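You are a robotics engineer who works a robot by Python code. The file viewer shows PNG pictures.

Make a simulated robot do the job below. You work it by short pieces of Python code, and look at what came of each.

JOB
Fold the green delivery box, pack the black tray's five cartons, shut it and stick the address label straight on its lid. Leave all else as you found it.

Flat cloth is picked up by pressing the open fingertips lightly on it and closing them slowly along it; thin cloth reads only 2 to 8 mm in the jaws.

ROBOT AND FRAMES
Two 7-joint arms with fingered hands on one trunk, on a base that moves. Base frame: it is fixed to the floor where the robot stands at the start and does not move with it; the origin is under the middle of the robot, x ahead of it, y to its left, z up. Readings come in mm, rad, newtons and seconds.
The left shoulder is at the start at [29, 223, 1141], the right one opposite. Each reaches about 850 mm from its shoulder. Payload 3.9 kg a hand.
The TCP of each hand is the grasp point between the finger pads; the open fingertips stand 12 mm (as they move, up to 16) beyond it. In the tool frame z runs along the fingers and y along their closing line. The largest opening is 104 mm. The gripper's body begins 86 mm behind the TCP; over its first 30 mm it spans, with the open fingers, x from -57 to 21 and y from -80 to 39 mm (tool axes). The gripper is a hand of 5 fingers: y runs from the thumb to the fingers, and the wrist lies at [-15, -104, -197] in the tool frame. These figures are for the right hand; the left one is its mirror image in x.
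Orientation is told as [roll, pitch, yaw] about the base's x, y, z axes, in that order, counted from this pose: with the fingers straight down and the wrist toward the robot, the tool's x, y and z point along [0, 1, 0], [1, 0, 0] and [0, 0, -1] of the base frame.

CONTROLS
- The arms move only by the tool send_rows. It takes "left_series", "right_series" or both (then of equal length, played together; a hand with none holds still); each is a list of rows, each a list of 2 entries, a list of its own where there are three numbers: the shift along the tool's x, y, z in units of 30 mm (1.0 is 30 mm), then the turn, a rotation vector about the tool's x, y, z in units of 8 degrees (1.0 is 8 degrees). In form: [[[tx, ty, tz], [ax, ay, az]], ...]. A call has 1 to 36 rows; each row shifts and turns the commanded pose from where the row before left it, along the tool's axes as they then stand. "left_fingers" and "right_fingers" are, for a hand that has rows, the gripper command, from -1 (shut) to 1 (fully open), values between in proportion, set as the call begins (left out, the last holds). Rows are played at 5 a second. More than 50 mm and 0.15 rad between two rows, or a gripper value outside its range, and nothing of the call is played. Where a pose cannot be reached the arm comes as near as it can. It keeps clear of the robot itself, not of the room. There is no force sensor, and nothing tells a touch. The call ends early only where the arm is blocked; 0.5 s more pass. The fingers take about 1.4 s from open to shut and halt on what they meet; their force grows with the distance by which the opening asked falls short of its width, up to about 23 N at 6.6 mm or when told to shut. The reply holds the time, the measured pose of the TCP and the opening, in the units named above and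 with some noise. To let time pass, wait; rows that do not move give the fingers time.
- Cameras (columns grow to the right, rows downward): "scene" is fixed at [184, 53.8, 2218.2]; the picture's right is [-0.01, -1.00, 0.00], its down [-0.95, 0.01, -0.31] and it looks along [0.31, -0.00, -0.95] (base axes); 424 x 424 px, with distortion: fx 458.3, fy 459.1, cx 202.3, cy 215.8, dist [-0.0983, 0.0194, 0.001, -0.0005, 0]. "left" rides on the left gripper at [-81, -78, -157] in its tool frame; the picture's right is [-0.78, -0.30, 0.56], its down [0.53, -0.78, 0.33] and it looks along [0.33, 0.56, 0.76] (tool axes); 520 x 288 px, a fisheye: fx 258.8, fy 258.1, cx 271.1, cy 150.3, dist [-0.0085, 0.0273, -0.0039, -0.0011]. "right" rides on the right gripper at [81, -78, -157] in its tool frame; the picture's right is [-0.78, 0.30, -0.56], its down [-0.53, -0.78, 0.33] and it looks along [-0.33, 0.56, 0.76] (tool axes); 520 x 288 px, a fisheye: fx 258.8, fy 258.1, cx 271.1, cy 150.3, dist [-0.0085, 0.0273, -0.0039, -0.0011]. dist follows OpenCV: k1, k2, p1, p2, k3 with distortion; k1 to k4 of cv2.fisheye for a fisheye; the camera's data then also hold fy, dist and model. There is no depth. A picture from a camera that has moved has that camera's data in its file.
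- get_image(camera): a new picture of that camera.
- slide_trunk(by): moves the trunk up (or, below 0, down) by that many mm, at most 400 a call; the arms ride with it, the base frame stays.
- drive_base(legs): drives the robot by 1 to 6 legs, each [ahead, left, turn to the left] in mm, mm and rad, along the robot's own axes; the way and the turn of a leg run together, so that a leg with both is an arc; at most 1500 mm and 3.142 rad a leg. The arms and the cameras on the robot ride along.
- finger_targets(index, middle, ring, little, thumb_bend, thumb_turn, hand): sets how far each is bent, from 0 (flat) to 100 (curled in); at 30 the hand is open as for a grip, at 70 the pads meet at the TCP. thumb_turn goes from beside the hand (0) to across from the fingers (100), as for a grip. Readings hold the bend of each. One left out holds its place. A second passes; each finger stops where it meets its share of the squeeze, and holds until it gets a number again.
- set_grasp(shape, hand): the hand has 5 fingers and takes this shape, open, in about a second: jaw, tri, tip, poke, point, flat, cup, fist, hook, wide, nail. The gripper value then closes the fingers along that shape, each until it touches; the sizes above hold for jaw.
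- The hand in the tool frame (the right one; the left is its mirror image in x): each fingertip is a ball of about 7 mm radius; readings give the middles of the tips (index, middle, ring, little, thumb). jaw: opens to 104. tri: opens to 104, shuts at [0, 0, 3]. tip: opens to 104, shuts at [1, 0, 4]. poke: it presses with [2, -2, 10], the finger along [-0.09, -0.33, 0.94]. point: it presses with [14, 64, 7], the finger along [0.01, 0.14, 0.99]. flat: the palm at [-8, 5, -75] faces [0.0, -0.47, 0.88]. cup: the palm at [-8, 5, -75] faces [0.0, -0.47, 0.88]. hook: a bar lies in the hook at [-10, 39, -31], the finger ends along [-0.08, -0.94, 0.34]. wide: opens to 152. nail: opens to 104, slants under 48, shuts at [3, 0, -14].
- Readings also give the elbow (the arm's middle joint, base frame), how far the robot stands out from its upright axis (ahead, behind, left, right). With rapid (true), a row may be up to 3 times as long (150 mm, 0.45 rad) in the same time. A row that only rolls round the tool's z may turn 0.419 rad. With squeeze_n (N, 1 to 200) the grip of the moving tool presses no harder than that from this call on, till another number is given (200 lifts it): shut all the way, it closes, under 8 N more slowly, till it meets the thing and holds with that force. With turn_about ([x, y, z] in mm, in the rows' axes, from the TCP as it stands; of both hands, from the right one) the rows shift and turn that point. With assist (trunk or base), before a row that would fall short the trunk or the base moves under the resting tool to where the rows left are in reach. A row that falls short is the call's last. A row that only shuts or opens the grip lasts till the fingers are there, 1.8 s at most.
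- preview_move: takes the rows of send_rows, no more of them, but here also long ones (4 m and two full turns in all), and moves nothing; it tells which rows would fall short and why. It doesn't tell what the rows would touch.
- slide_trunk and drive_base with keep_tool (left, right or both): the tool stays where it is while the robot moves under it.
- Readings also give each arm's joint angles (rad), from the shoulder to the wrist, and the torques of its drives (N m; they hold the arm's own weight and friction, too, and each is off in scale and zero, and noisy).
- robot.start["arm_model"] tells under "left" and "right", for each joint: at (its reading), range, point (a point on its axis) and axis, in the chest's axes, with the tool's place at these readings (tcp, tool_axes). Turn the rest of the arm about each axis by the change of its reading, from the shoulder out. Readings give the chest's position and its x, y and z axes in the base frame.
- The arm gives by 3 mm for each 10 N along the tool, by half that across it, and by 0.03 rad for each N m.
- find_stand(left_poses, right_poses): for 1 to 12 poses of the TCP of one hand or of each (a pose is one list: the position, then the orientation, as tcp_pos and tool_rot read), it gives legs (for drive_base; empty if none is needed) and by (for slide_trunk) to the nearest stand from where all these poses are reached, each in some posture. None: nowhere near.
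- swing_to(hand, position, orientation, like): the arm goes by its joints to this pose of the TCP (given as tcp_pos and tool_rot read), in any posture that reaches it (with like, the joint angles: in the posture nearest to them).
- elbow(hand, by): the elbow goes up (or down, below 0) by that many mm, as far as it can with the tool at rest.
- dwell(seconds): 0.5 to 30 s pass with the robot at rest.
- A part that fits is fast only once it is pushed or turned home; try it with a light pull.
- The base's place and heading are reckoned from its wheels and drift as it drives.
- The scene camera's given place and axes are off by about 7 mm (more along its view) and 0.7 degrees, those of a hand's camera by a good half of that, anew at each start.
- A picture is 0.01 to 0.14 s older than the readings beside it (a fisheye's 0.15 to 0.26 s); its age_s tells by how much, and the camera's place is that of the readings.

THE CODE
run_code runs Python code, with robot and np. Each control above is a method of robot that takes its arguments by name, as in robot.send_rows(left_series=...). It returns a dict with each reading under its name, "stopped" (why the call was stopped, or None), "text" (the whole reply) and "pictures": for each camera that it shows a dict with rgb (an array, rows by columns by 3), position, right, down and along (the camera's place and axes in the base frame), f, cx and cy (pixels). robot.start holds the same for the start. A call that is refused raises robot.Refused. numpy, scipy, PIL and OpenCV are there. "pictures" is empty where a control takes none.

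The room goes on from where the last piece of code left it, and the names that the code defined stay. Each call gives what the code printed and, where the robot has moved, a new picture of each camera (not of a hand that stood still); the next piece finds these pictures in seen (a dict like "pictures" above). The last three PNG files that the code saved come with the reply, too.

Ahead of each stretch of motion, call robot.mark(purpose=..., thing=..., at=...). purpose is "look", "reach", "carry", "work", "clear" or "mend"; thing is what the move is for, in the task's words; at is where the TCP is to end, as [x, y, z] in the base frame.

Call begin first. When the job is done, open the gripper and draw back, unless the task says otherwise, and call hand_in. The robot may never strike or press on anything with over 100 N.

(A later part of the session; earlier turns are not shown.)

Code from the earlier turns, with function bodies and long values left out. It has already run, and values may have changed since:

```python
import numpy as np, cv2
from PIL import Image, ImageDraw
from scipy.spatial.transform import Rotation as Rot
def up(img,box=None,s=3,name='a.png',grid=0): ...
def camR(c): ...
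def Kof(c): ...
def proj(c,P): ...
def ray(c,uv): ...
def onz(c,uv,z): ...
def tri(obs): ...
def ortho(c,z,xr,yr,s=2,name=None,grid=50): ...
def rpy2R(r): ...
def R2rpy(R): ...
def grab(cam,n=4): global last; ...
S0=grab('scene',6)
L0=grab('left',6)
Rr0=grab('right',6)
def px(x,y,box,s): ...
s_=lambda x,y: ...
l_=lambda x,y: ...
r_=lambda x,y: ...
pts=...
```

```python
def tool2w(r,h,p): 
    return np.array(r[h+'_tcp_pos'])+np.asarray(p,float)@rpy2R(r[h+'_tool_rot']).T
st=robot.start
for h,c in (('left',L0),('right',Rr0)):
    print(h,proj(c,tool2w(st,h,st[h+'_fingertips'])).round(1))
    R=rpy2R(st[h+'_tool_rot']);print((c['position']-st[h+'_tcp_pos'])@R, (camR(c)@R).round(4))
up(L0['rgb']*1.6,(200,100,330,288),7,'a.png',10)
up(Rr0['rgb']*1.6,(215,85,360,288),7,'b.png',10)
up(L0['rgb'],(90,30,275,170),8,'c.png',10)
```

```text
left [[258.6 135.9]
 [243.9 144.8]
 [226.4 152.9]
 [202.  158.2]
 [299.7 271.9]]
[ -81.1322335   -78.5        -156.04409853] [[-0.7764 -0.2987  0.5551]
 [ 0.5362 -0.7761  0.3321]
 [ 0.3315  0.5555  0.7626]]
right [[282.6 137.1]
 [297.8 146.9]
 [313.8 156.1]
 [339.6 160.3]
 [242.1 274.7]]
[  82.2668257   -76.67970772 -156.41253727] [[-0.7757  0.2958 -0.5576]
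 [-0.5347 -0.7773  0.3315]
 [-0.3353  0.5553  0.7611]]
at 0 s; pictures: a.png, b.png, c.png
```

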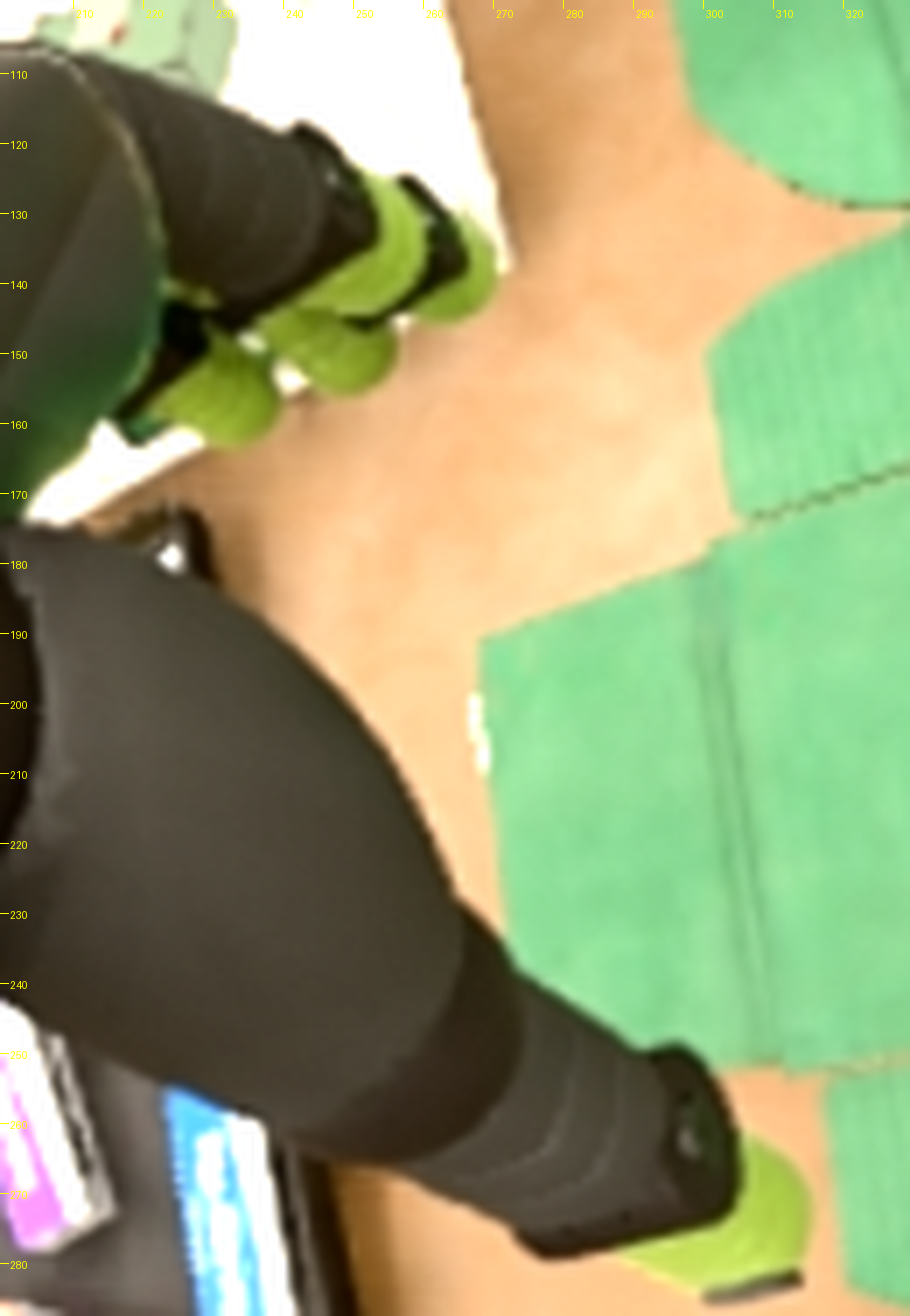

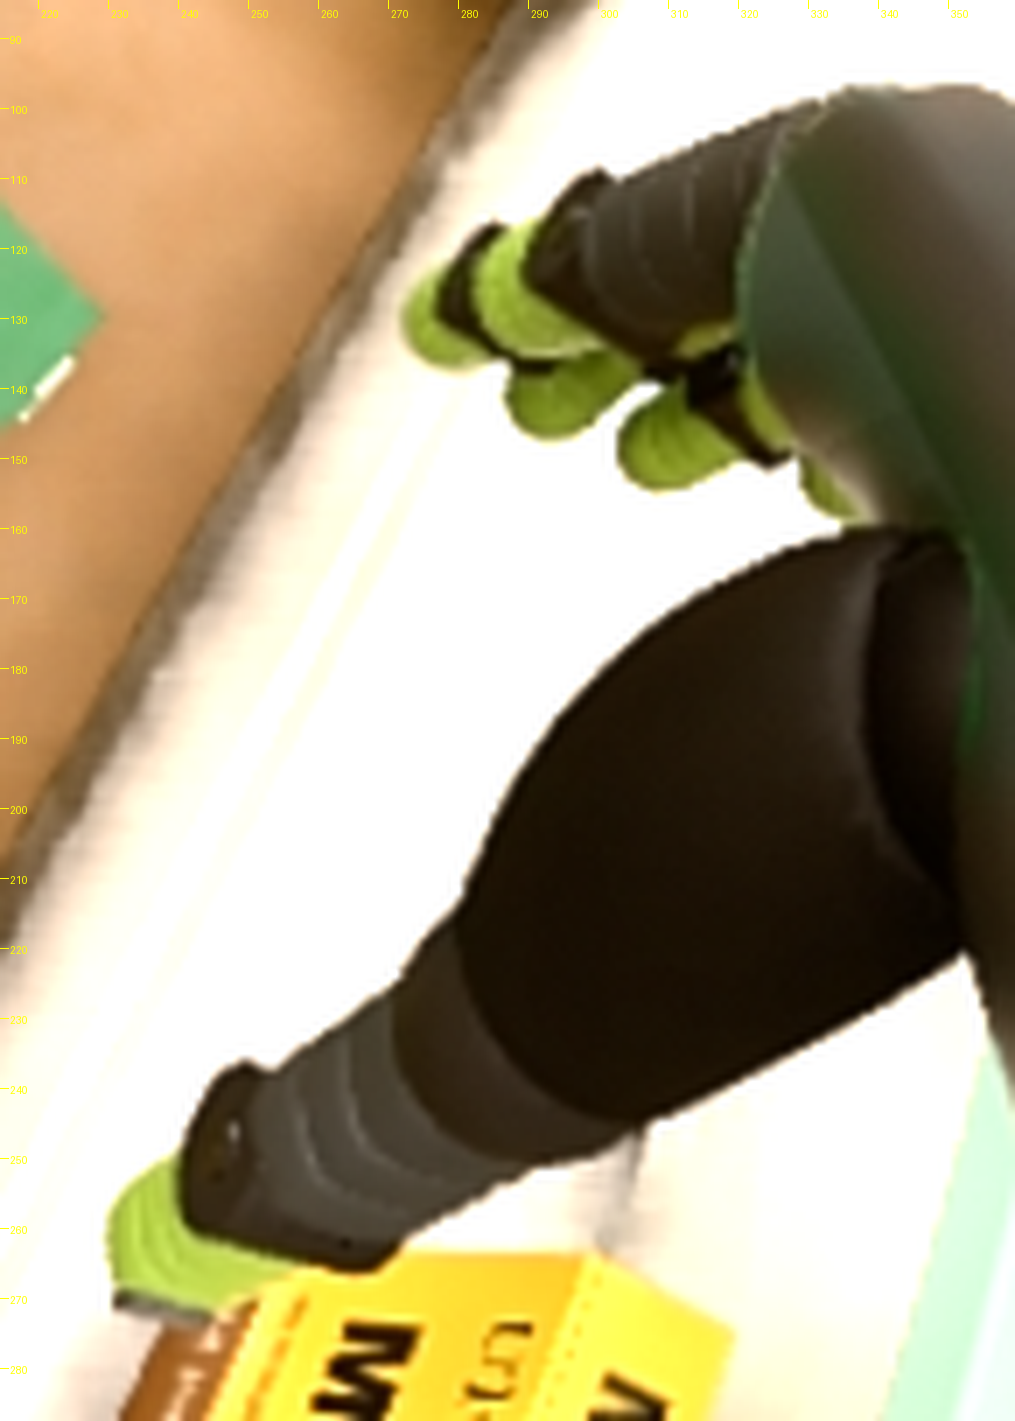

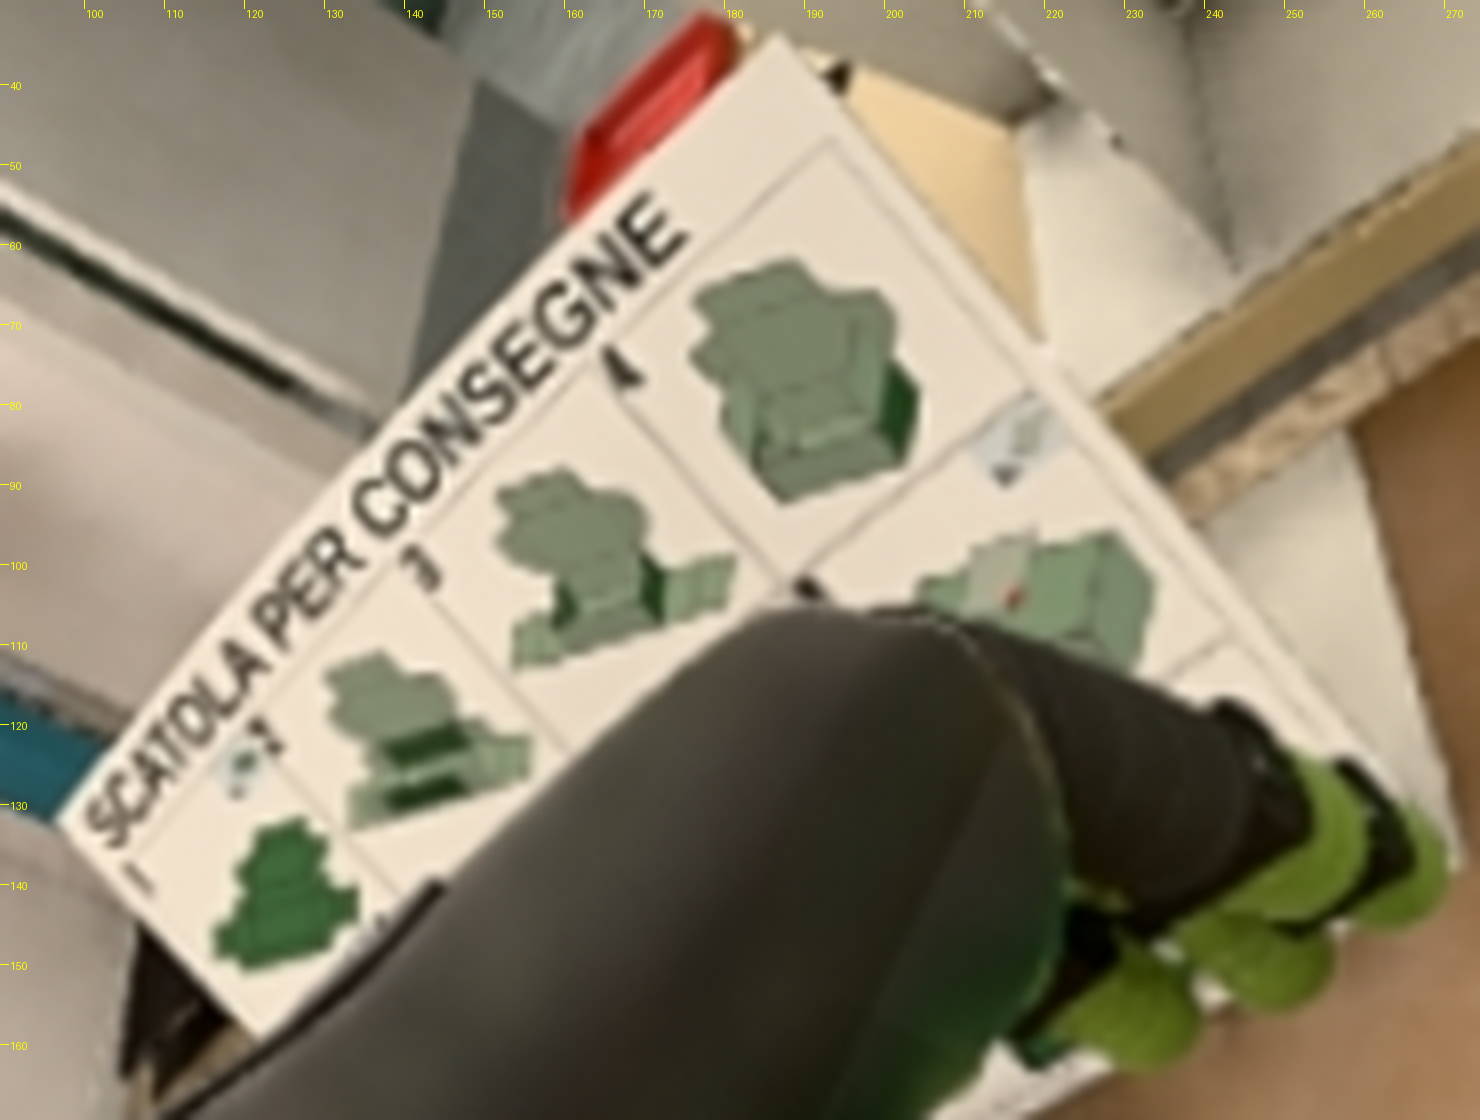

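```python
lib2=r'''
from scipy.optimize import least_squares
CAL={k:np.zeros(6) for k in('scene','left','right')}
def corr(c,x):
    d=dict(c);R=camR(c)
    u,_,vt=np.linalg.svd(R);R=u@vt
    d['position']=c['position']+x[:3]@R
    R2=Rot.from_rotvec(x[3:]).as_matrix().T@R
    d['right'],d['down'],d['along']=R2
    return d
def C(c): return corr(c,CAL[c['name']])
def bundle(obs,planar,known={},verbose=True,zprior=None):
    # obs: list (cam,uv,pid,sigma_px)
    names=['scene','left','right'];ids=sorted({o[2] for o in obs if o[2] not in known})
    cams={id(o[0]):o[0] for o in obs}; ck=[k for k in cams if cams[k]['name']!='scene']
    p0=[]
    for i in ids:
        oo=[(C(o[0]),o[1]) for o in obs if o[2]==i]
        p0.append(onz(oo[0][0],oo[0][1],828) if i in planar else tri(oo)[0])
    x0=np.r_[np.concatenate([CAL[n] for n in names]),828,np.zeros(6*len(ck)),np.ravel(p0)]
    def f(x):
        P=x[19+6*len(ck):].reshape(-1,3);res=[];cc={};cr={}
        for k,c in cams.items():
            j=names.index(c['name']);v=x[6*j:6*j+6].copy();cr[k]=corr(c,v)
            if k in ck: v=v+x[19+6*ck.index(k):25+6*ck.index(k)]
            cc[k]=corr(c,v)
        for c,uv,i,s in obs:
            if i in known: res+=list((proj(cr[id(c)],known[i])-uv)/s)
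            else: res+=list((proj(cc[id(c)],P[ids.index(i)])-uv)/s)
        res+=[(P[j,2]-x[18])/.1 for j,i in enumerate(ids) if i in planar]
        res+=list(x[0:6]/[6,6,10,.009,.009,.009])+list(x[6:12]/[3,3,4,.005,.005,.005])+list(x[12:18]/[3,3,4,.005,.005,.005])
        res+=list(x[19:19+6*len(ck)]/np.tile([.4,.4,.4,.001,.001,.001],len(ck)))
        if zprior: res.append((x[18]-zprior[0])/zprior[1])
        return np.array(res)
    r=least_squares(f,x0,x_scale='jac',loss='soft_l1',f_scale=2)
    x=r.x;sd=np.sqrt(np.diag(np.linalg.inv(r.jac.T@r.jac)))
    for j,n in enumerate(names):
        CAL[n]=x[6*j:6*j+6]
        if verbose: print(n,CAL[n][:3].round(1),np.degrees(CAL[n][3:]).round(2))
    P=dict(zip(ids,x[19+6*len(ck):].reshape(-1,3)))
    if verbose:
        print('z',x[18],sd[18],'rms',np.sqrt(np.mean(r.fun[:2*len(obs)]**2)))
        for k,o in enumerate(obs):
            e=r.fun[2*k:2*k+2]
            if np.abs(e).max()>2: print(' out',o[0]['name'],o[2],(e*o[3]).round(1))
    return P
'''
open('lib2.py','w').write(lib2);exec(lib2)
S0['name']='scene';L0['name']='left';Rr0['name']='right'
obs=[]
pts.pop('tablecorner')
pts.update({'slotRB':[s_(869,730),l_(1040,705),r_(802,387)],'slotRF':[s_(840,876),l_(1125,924),r_(640,502)],
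'slotLB':[l_(466,910),r_(484,43)],'slotLF':[l_(511,1123),r_(319,121)],'spot4':[s_(798,797),l_(1011,848),r_(668,393)],
'tabRB':[s_(1181,800),r_(1108,702)],'tabRF':[s_(1156,948),r_(970,849)],'tabLB':[s_(152,575),l_(92,1023)],'innerLB':[s_(173,522),l_(91,955)],
'flapL':[s_(437,234),l_(229,491)],'notch':[s_(584,1021),l_(893,1333),r_(224,449)],'earRB':[s_(1024,695),l_(1168,541),r_(998,466)]})
for k,v in pts.items():
    for c,uv in v: obs.append((c,np.array(uv),k,.5))
planar={k for k in pts if not k.startswith('label') and k!='printer'}
known={}
nom=np.array([[6,59,3],[-11,59,4],[-28,60,0],[-43,57,-19],[0,-60,2.]])
def tipobs(c,h,i,uv,loc,s=1.0):
    R=camR(c);u,_,vt=np.linalg.svd(R);R=u@vt
    k=f'tip{len(known)}';known[k]=tool2w(st,h,loc);obs.append((c,np.array(uv),k,s))
mir=np.array([-1,1,1])
for i,uv in ((0,(262.8,137.8)),(1,(248.6,148.5)),(2,(231.2,155.6)),(4,(304.5,272.6))): tipobs(L0,'left',i,uv,(nom[i]*mir+st['left_fingertips'][i])/2,1.2)
for i,uv in ((0,(279,130.2)),(1,(293.7,140.2)),(2,(309.8,147.3)),(4,(240,261.5))): tipobs(Rr0,'right',i,uv,(nom[i]+st['right_fingertips'][i])/2,1.2)
PP=bundle(obs,planar,known)
for k,v in PP.items(): print(k,v.round(1))
```

```text
scene [ 0.6  3.6 -4.1] [-0.45 -0.34  0.05]
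left [-4.2 -1.8 -3.2] [ 0.13  0.19 -0.18]
right [ 2.3  6.  -7.6] [-0.16  0.04  0.17]
z 823.8677013610836 3.5566881014717047 rms 0.5060038068677887
 out scene earRB [-1.3 -0.5]
base BR [ 610.4 -183.3  823.9]
base FL [514.3  77.7 823.9]
base FR [ 458.5 -146.6  823.9]
earRB [ 595.3 -251.1  823.9]
flapL [867.3  53.  823.9]
flapR [ 783.  -287.2  823.9]
innerLB [697.1 199.9 823.9]
innerRB [ 564.6 -339.6  823.9]
innerRF [ 427.3 -306.2  823.9]
label BL [ 870.4 -320.3  895. ]
label BR [ 861.3 -395.6  899.3]
label FL [ 755.4 -308.7  896. ]
label FR [ 748.  -385.1  894.6]
lidR [ 687.5 -195.6  823.9]
notch [422.4 -19.2 823.9]
printer [ 789.2 -291.3  826.6]
slotLB [628.3  46.8 823.9]
slotLF [549.3  65.6 823.9]
slotRB [ 574.9 -170.7  823.9]
slotRF [ 496.3 -151.6  823.9]
spot [698.2 -93.4 823.9]
spot2 [525.   12.7 823.9]
spot3 [ 477.9 -298.1  823.9]
spot4 [ 539.4 -132.3  823.9]
tabLB [668.1 210.2 823.9]
tabRB [ 534.8 -334.2  823.9]
tabRF [ 455.6 -314.7  823.9]
at 0 s; pictures: none, as the robot has not moved
```

```python
up(S0['rgb'],(200,0,424,424),4,'a.png',20)
up(Rr0['rgb']*1.1,None,3,'b.png',20)
up(S0['rgb'],(0,220,424,424),3.5,'c.png',20)
for name,kw in {'lidcornerL':dict(left_poses=[[850,5,830,0,0,-0.23]]),'lidcornerR':dict(right_poses=[[800,-230,830,0,0,-0.23]]),'carton':dict(left_poses=[[740,400,840,0,0,0]]),'hold':dict(left_poses=[[570,0,830,0,0,-1.2]],right_poses=[[400,-80,832,0,-0.5,-0.23]])}.items():
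    try:
        r=robot.find_stand(**kw);print(name,r['text'])
    except Exception as e: print(name,e)
```

```text
lidcornerL legs: [[225.0, 0.0, 0.0]]
by: -100.0
lidcornerR legs: [[150.0, 0.0, 0.0]]
by: -100.0
carton legs: [[150.0, 0.0, 0.0]]
by: 0.0
hold legs: []
by: -100.0
at 0 s; pictures: scene, a.png, b.png, c.png
```

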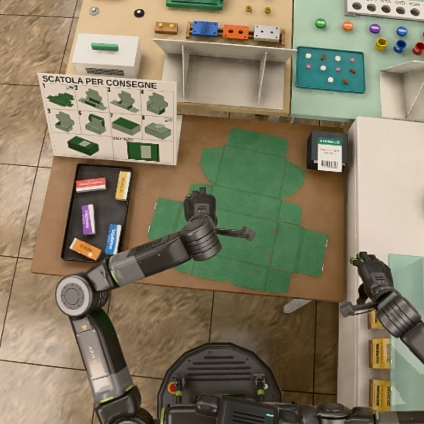

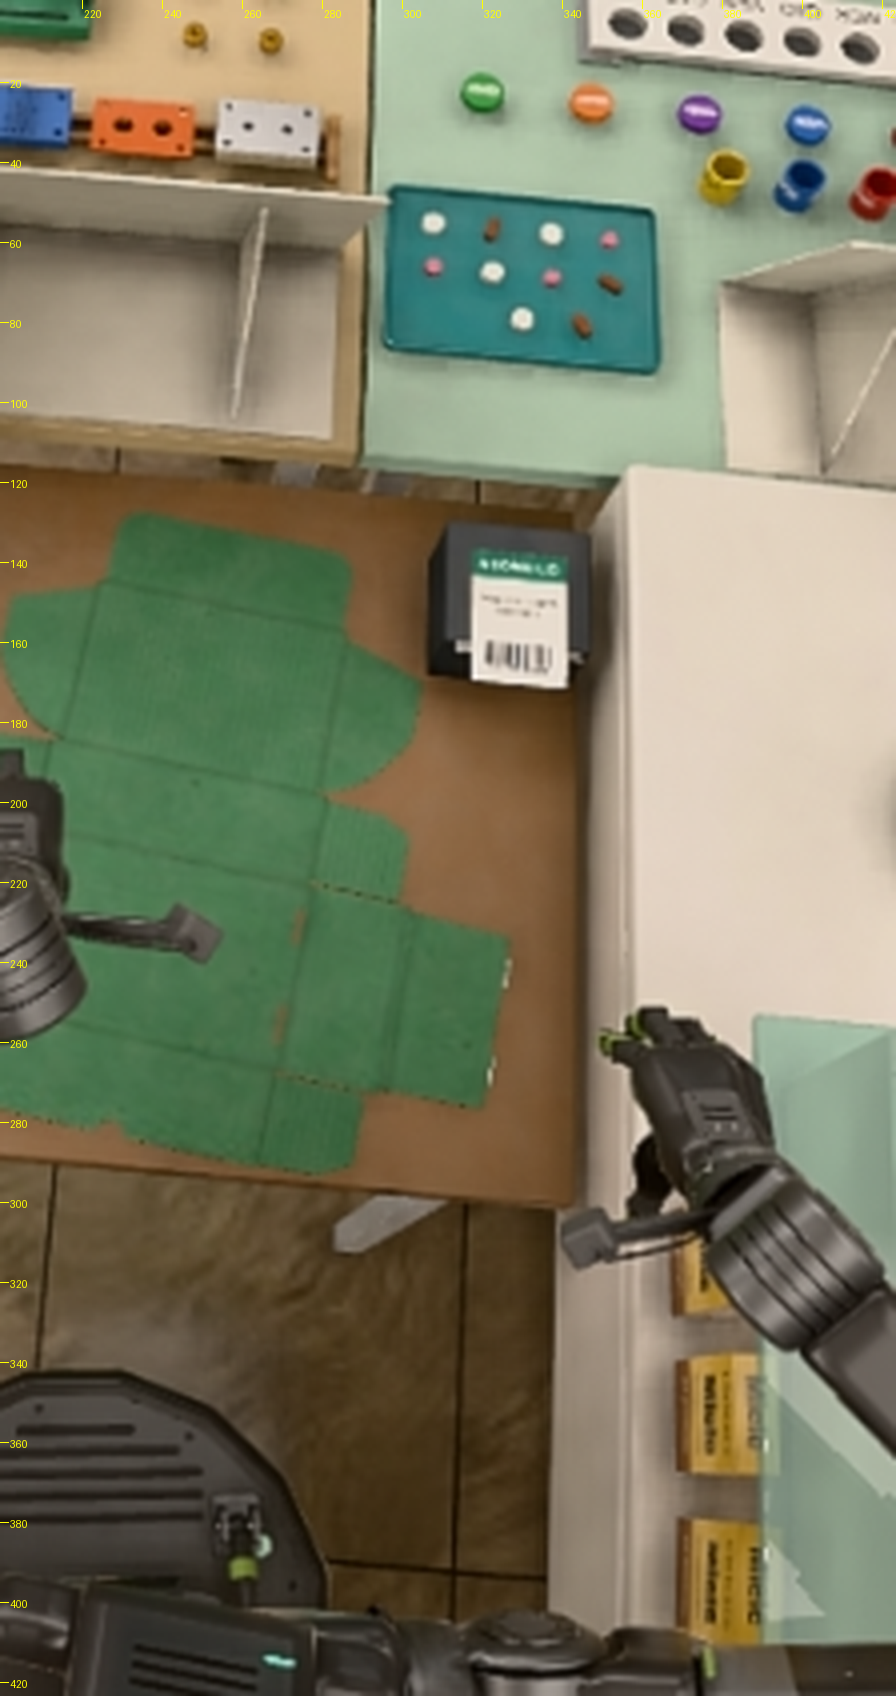

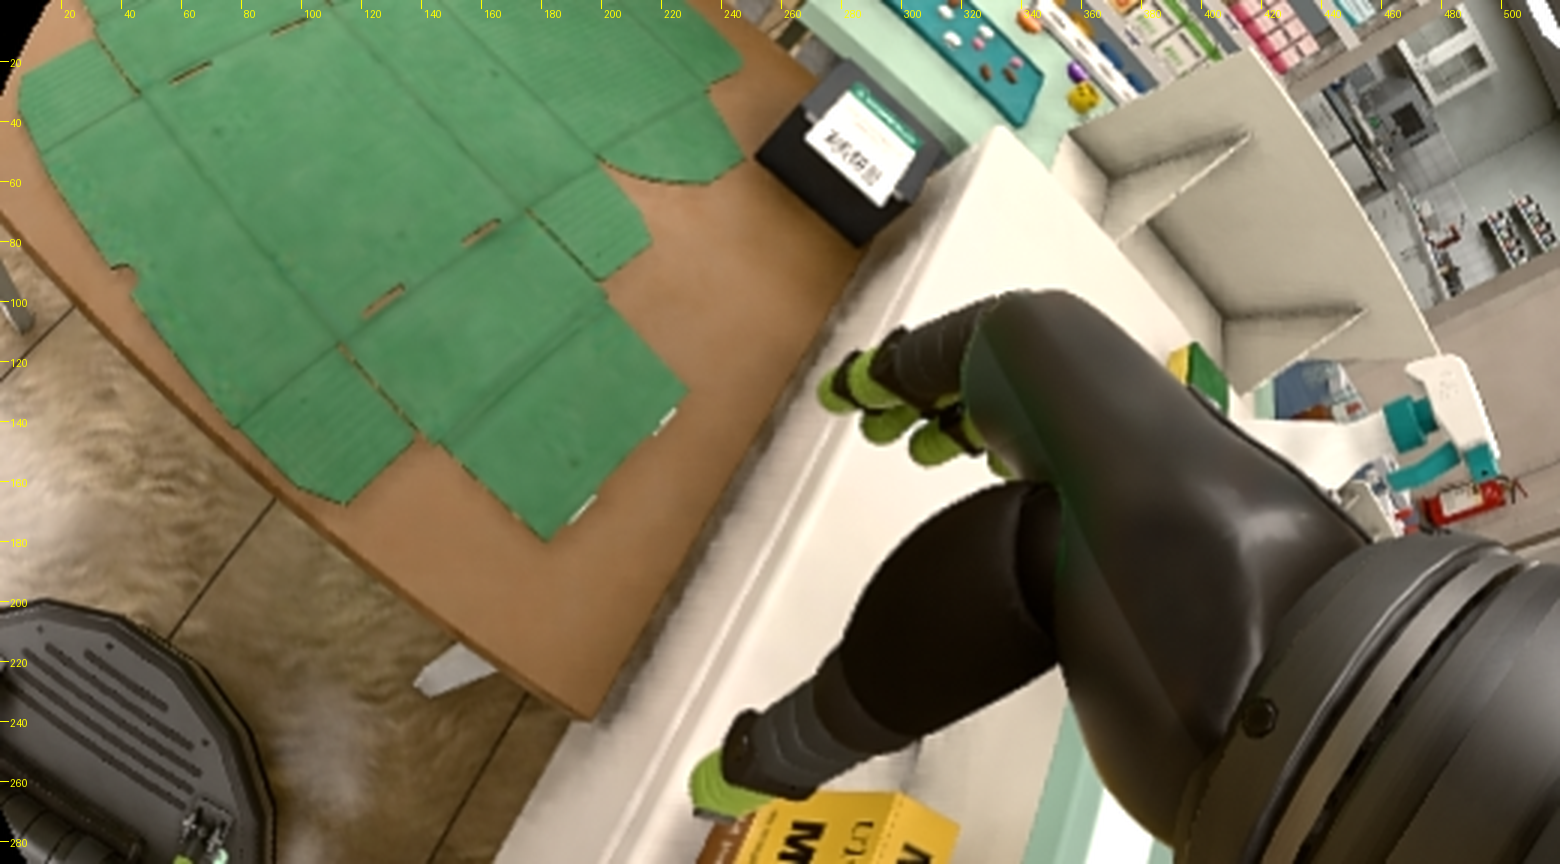

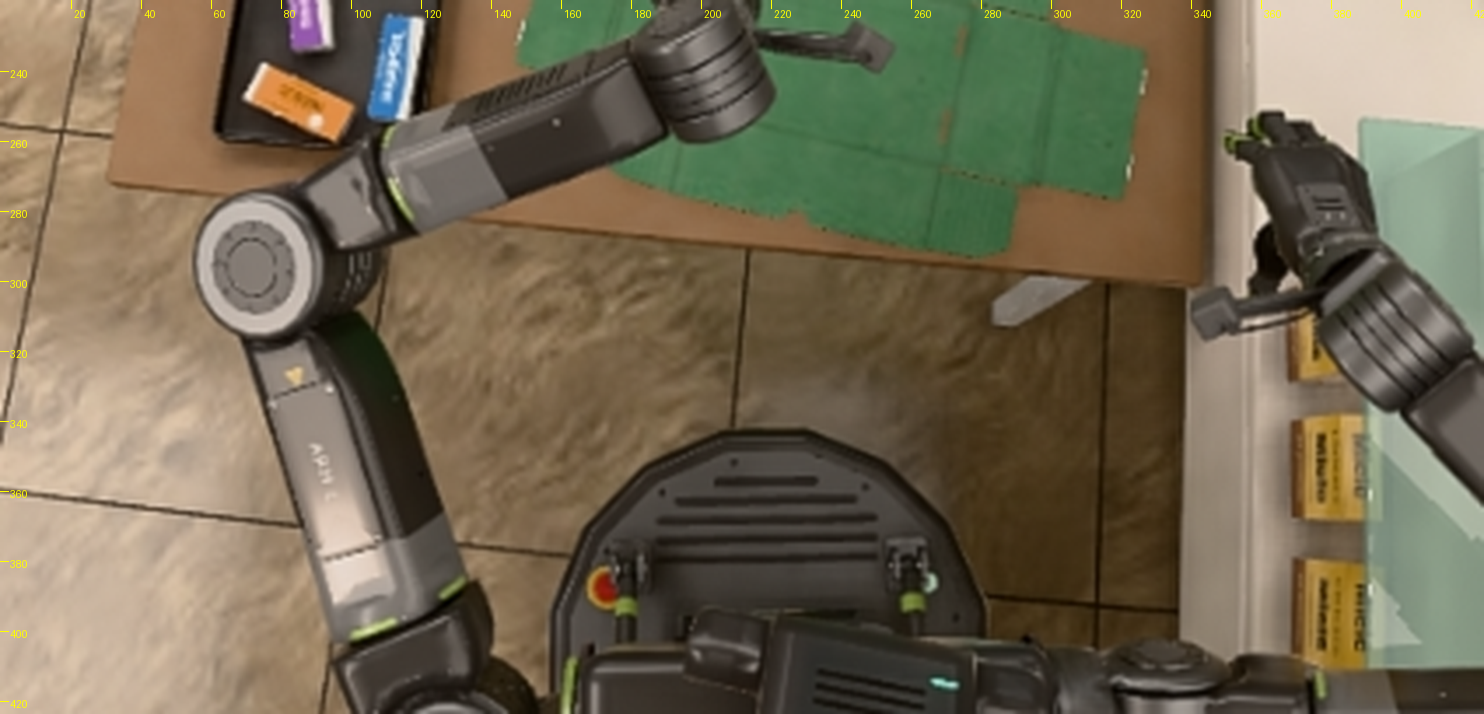

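```python
cs,cl,cr=C(S0),C(L0),C(Rr0)
print('counter far corner',tri([(cs,(356.8,115.8)),(cr,(332.5,41.5))]))
def line_hit(c1,uv,c2,a,b):
    n=np.cross(ray(c2,a),ray(c2,b));r=ray(c1,uv);t=n@(c2['position']-c1['position'])/(n@r);return c1['position']+t*r
print('glass',line_hit(cs,(388,253),cr,(356,233),(340.5,287)),line_hit(cs,(389,330),cr,(356,233),(340.5,287)))
print('counter edge',line_hit(cs,(357,250),cr,(300,100),(222,250)))
print('table corners',onz(cs,(343,301),822),onz(cs,(31.5,272),822),onz(cs,(343,128),822),onz(cs,(181,116),822))
print('base front',tri([(cs,(222,342)),(cr,(40,208))]))
print('foot',tri([(cs,(286,311)),(cr,(141,230))]))
print('card top right',tri([(cs,(176.5,82)),(cl,(186.5,33.5))]),'card top left',tri([(cs,(37.5,72.8)),(cl,(96.5,132))]),'card bottom right',tri([(cs,(176,164.5)),(cl,(272,138))]))
r=robot.preview_move(left_series=[[[0,0,8],[0,0,0]]]);print(r['text'])
```

```text
counter far corner (array([ 932.56455747, -449.26028413,  923.12201289]), [0.2, 0.2])
glass [ 434.89335484 -412.83651674 1104.36041726] [ 244.86294104 -392.31293812 1102.98061644]
counter edge [ 493.87689762 -406.37594266  893.74937451]
table corners [ 351.86285797 -370.54290571  822.        ] [451.65139926 594.28673011 822.        ] [ 943.02192918 -433.23289682  822.        ] [993.9476259  127.18893257 822.        ]
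base front (array([253.93819294, -12.30123886, 415.97855869]), [0.3, 0.3])
foot (array([ 406.13313911, -337.67878486,    3.12302897]), [4.4, 4.4])
card top right (array([ 952.42248605,  126.99623781, 1086.92992281]), [0.1, 0.1]) card top left (array([ 998.51112843,  541.10521524, 1085.72065161]), [1.4, 1.4]) card bottom right (array([806.68474546, 143.4460285 , 827.50559399]), [1.5, 1.5])
every row is in reach
left fingertips at the last pose, as now bent (base frame): [[589.0, 41.0, 868.0], [590.0, 58.0, 867.0], [591.0, 75.0, 871.0], [588.0, 90.0, 890.0], [472.0, 47.0, 869.0]]
at 0 s; pictures: scene
```

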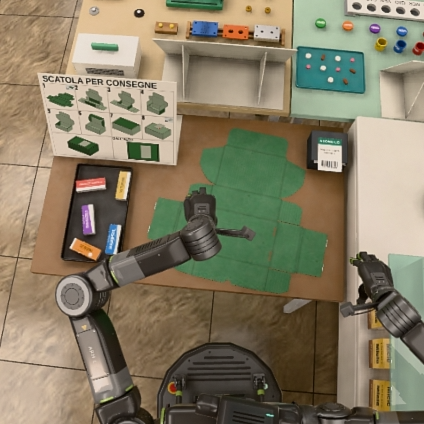

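```python
lib3=r'''
from scipy.interpolate import PchipInterpolator
from scipy.spatial.transform import RotationSpline, Slerp
A=lambda *a: np.array(a,float)
AM=robot.start['arm_model']
def fk(h,q,chest):
    m=AM[h];R=np.eye(3);t=np.zeros(3);pts=[];axs=[]
    for i in range(7):
        a=np.array(m['axis'][i]);a/=np.linalg.norm(a);p=np.array(m['point'][i])
        pts.append(R@p+t);axs.append(R@a)
        Ri=Rot.from_rotvec(a*(q[i]-m['at'][i])).as_matrix()
        t=R@(p-Ri@p)+t;R=R@Ri
    cp,cR=chest
    return cp+cR@(R@np.array(m['tcp'])+t), cR@R@np.array(m['tool_axes']).T, cp+np.array(pts)@cR.T, np.array(axs)@cR.T
def chest(r): return np.array(r['chest position']),np.array(r['chest axes']).T
def jac(h,q,ch):
    p,R,pts,ax=fk(h,q,ch)
    return np.vstack([np.cross(ax,p-pts).T/1000,ax.T])
def ikpath(h,poses,q,ch):
    out=[];q=np.array(q,float);rg=np.array(AM[h]['range'])
    for P,Rr in poses:
        q0=q.copy()
        def f(x):
            p,R,_,_=fk(h,x,ch)
            return np.r_[(p-P),200*Rot.from_matrix(R.T@Rr).as_rotvec(),2*(x-q0)]
        r=least_squares(f,np.clip(q,rg[:,0]+.031,rg[:,1]-.031),bounds=(rg[:,0]+.03,rg[:,1]-.03));q=r.x
        out.append((q.copy(),np.linalg.norm(r.fun[:6]),fk(h,q,ch)[2][3]))
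    return out
def Rz(d): return Rot.from_euler('z',d,degrees=True).as_matrix()
def ORI(roll=0,pitch=0,yaw=0): return rpy2R(np.radians([roll,pitch,yaw]))
def meas(h,r=None):
    r=r or RD
    return np.array(r[h+'_tcp_pos']),rpy2R(r[h+'_tool_rot'])
def ang(a,b): return Rot.from_matrix(a.T@b).magnitude()
def path(h,way,v=35,w=.11,n=None,ease=True,start=None):
    # smooth path through way points [(p,R)], returns list of poses (without the start)
    W=[start or CMD[h]]+[(np.array(p,float),R) for p,R in way]
    d=[max(np.linalg.norm(b[0]-a[0])/v,ang(a[1],b[1])/w,1e-3) for a,b in zip(W,W[1:])]
    s=np.r_[0,np.cumsum(d)]
    P=PchipInterpolator(s,np.array([x[0] for x in W]))
    Rm=W[len(W)//2][1]
    RV=PchipInterpolator(s,np.array([Rot.from_matrix(Rm.T@x[1]).as_rotvec() for x in W]))
    N=n or max(1,int(np.ceil(s[-1]*(1.2 if ease else 1)-1e-6)))
    while True:
        t=np.arange(1,N+1)/N
        if ease and N>3: t=t-0.25*np.sin(2*np.pi*t)/(2*np.pi)
        out=[(P(x*s[-1]),Rm@Rot.from_rotvec(RV(x*s[-1])).as_matrix()) for x in t]
        al=[W[0]]+out
        if all(np.linalg.norm(b[0]-a[0])<49 and ang(a[1],b[1])<.147 for a,b in zip(al,al[1:])): return out
        N+=1
def rows(h,poses,start=None):
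    p,R=start or CMD[h];o=[]
    for P,Rr in poses:
        o.append([[float(x) for x in (R.T@(P-p)/30)],[float(x) for x in Rot.from_matrix(R.T@Rr).as_rotvec()/np.radians(8)]]);p,R=P,Rr
    return o
def rep(hs=('left','right')):
    r=RD
    print('t',r['time'],'stopped',r['stopped'])
    for h in hs:
        p,R=meas(h)
        print(h,'tcp',p,'rpy',np.degrees(r[h+'_tool_rot']).round(1),'err',(p-CMD[h][0]).round(1),np.degrees(Rot.from_matrix(R@CMD[h][1].T).as_rotvec()).round(1),'w',r[h+'_width'],'elbow',r[h+'_elbow'])
        print('   q',r[h+'_joint angles'],'tau',r[h+'_joint torques'],'bend',r[h+'_bend'])
        print('   tips',np.array(r[h+'_fingertips']).tolist())
LOG=[]
def got(r):
    global RD
    RD=r;LOG.append({k:v for k,v in r.items() if k!='pictures'})
    for k,c in r.get('pictures',{}).items(): c['name']=k
    return r
def go(left=None,right=None,show=True,**kw):
    n=max(len(left or []),len(right or []))
    P={h:list(x)+[x[-1]]*(n-len(x)) for h,x in (('left',left),('right',right)) if x}
    for i in range(0,n,36):
        a={h+'_series':rows(h,P[h][i:i+36]) for h in P}
        r=got(robot.send_rows(**a,**(kw if i==0 else {k:v for k,v in kw.items() if 'fingers' not in k})))
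        for h in P: CMD[h]=P[h][min(i+35,n-1)]
        if r['stopped']:
            print('STOPPED',r['text']);break
    extra=[l for l in r['text'].split('\n') if l.split(':')[0] not in r]
    if extra: print('NOTE',extra)
    if show: rep(list(P))
    return r
def prev(left=None,right=None):
    n=max(len(left or []),len(right or []))
    P={h:list(x)+[x[-1]]*(n-len(x)) for h,x in (('left',left),('right',right)) if x}
    if n>36:
        ii=np.linspace(0,n-1,36).round().astype(int);P={h:[x[i] for i in ii] for h,x in P.items()}
    r=robot.preview_move(**{h+'_series':rows(h,P[h]) for h in P});print(n,'rows:',r['text']);return r
def grab(cam,n=4):
    L=[robot.get_image(camera=cam)['pictures'][cam] for i in range(n)]
    c=dict(L[-1]); c['rgb']=np.mean([l['rgb'].astype(float) for l in L],0);c['name']=cam
    for k in ('position','right','down','along'): c[k]=np.mean([l[k] for l in L],0)
    c['sd']=np.std([l['position'] for l in L],0)
    return c
def mark(purpose,thing,at): robot.mark(purpose=purpose,thing=thing,at=[float(round(x,1)) for x in at])
'''
open('lib3.py','w').write(lib3);exec(lib3)
RD=robot.start
CMD={h:(np.array(RD[h+'_tcp_pos']),ORI()) for h in('left','right')}
BOX=dict(c=A(562.3,-52.8,824),yaw=-13.7)
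def B(u,v,w=0): return BOX['c']+Rz(BOX['yaw'])@A(u,v,w)
def toB(p): return (np.asarray(p)-BOX['c'])@Rz(BOX['yaw'])
def BO(roll=0,pitch=0,yaw=0): return ORI(roll,pitch,yaw+BOX['yaw'])
def orthoB(c,w,ur,vr,s=2,name='a.png',grid=25,gain=1):
    us=np.arange(ur[1],ur[0],-1/s);vs=np.arange(vr[1],vr[0],-1/s)
    U,V=np.meshgrid(us,vs,indexing='ij')
    Pw=BOX['c']+np.stack([U,V,np.full_like(U,w)],-1)@Rz(BOX['yaw']).T
    uv=proj(C(c),Pw).astype(np.float32)
    o=cv2.remap(np.clip(c['rgb']*gain,0,255).astype(np.uint8),uv[...,0],uv[...,1],cv2.INTER_CUBIC)
    im=Image.fromarray(o);d=ImageDraw.Draw(im)
    for x in range(int(np.ceil(ur[0]/grid))*grid,int(ur[1]),grid):
        d.text((2,(ur[1]-x)*s-5),str(x),fill=(255,255,0))
        for y in range(int(np.ceil(vr[0]/grid))*grid,int(vr[1]),grid):
            u,v=(vr[1]-y)*s,(ur[1]-x)*s
            d.line([(u-2,v),(u+2,v)],fill=(255,255,0));d.line([(u,v-2),(u,v+2)],fill=(255,255,0))
    for y in range(int(np.ceil(vr[0]/grid))*grid,int(vr[1]),grid): d.text(((vr[1]-y)*s-8,2),str(y),fill=(255,255,0))
    im.save(name);return o
orthoB(L0,0,(-175,385),(-300,300),2.5,'a.png');orthoB(Rr0,0,(-175,385),(-300,300),2.5,'b.png')
ch=chest(RD)
for h in CMD: print(fk(h,RD[h+'_joint angles'],ch)[0])
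for yaw in (60,90):
    pr=path('right',[(B(-5,-55,50),BO(0,0,yaw)),(B(-5,-55,10),BO(0,0,yaw))])
    o=ikpath('right',pr,RD['right_joint angles'],ch);print([ (x[0].round(2),round(x[1],1),x[2].round()) for x in o[::4]+o[-1:]])
    prev(right=pr)
```

```text
[ 532.10133879   48.31215565 1110.0638688 ]
[ 370.977227   -334.28081215 1068.21791035]
[(array([ 0.08,  1.97,  0.24,  2.26,  1.6 , -1.01,  0.77]), np.float64(0.0), array([  48., -522., 1270.])), (array([-0.52,  2.32,  0.58,  2.03,  1.73, -0.6 ,  0.55]), np.float64(0.0), array([ 172., -454., 1323.])), (array([-0.97,  2.54,  0.79,  1.74,  1.83, -0.45,  0.21]), np.float64(0.0), array([ 276., -397., 1270.])), (array([-1.12,  2.54,  0.75,  1.73,  1.58, -0.27,  0.33]), np.float64(25.1), array([ 293., -397., 1230.])), (array([-1.12,  2.54,  0.69,  1.75,  1.44, -0.2 ,  0.46]), np.float64(37.2), array([ 292., -398., 1229.]))]
14 rows: right hand would fall short: row 12, 13, 14 (row 12: joint 1, 2 at its end (1 is at the shoulder); short by 11.0 mm and 0.0 rad; another posture of the arm reaches the last pose; with assist the robot looks for a place from which the rows are in reach)
right fingertips at the last pose, as now bent (base frame): [[580.0, -57.0, 832.0], [593.0, -68.0, 831.0], [605.0, -80.0, 835.0], [615.0, -91.0, 854.0], [503.0, -146.0, 833.0]]
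[(array([ 0.12,  1.93,  0.23,  2.25,  1.63, -1.03,  0.69]), np.float64(0.0), array([  44., -526., 1261.])), (array([-0.5 ,  2.19,  0.63,  1.99,  1.98, -0.7 ,  0.09]), np.float64(0.0), array([ 150., -482., 1300.])), (array([-1.03,  2.41,  0.98,  1.63,  2.26, -0.73, -0.58]), np.float64(0.0), array([ 263., -427., 1247.])), (array([-1.12,  2.54,  0.83,  1.56,  2.55, -0.54, -1.02]), np.float64(23.6), array([ 293., -396., 1231.])), (array([-1.12,  2.54,  0.68,  1.64,  2.73, -0.35, -1.23]), np.float64(51.4), array([ 292., -398., 1229.]))]
16 rows: right hand would fall short: row 12, 13, 14, 15, 16 (row 12: joint 1, 2 at its end (1 is at the shoulder); short by 9.0 mm and 0.017 rad; another posture of the arm reaches the last pose; with assist the robot looks for a place from which the rows are in reach)
right fingertips at the last pose, as now bent (base frame): [[552.0, -45.0, 832.0], [569.0, -48.0, 831.0], [585.0, -52.0, 835.0], [600.0, -58.0, 854.0], [530.0, -160.0, 833.0]]
at 0 s; pictures: scene, a.png, b.png
```

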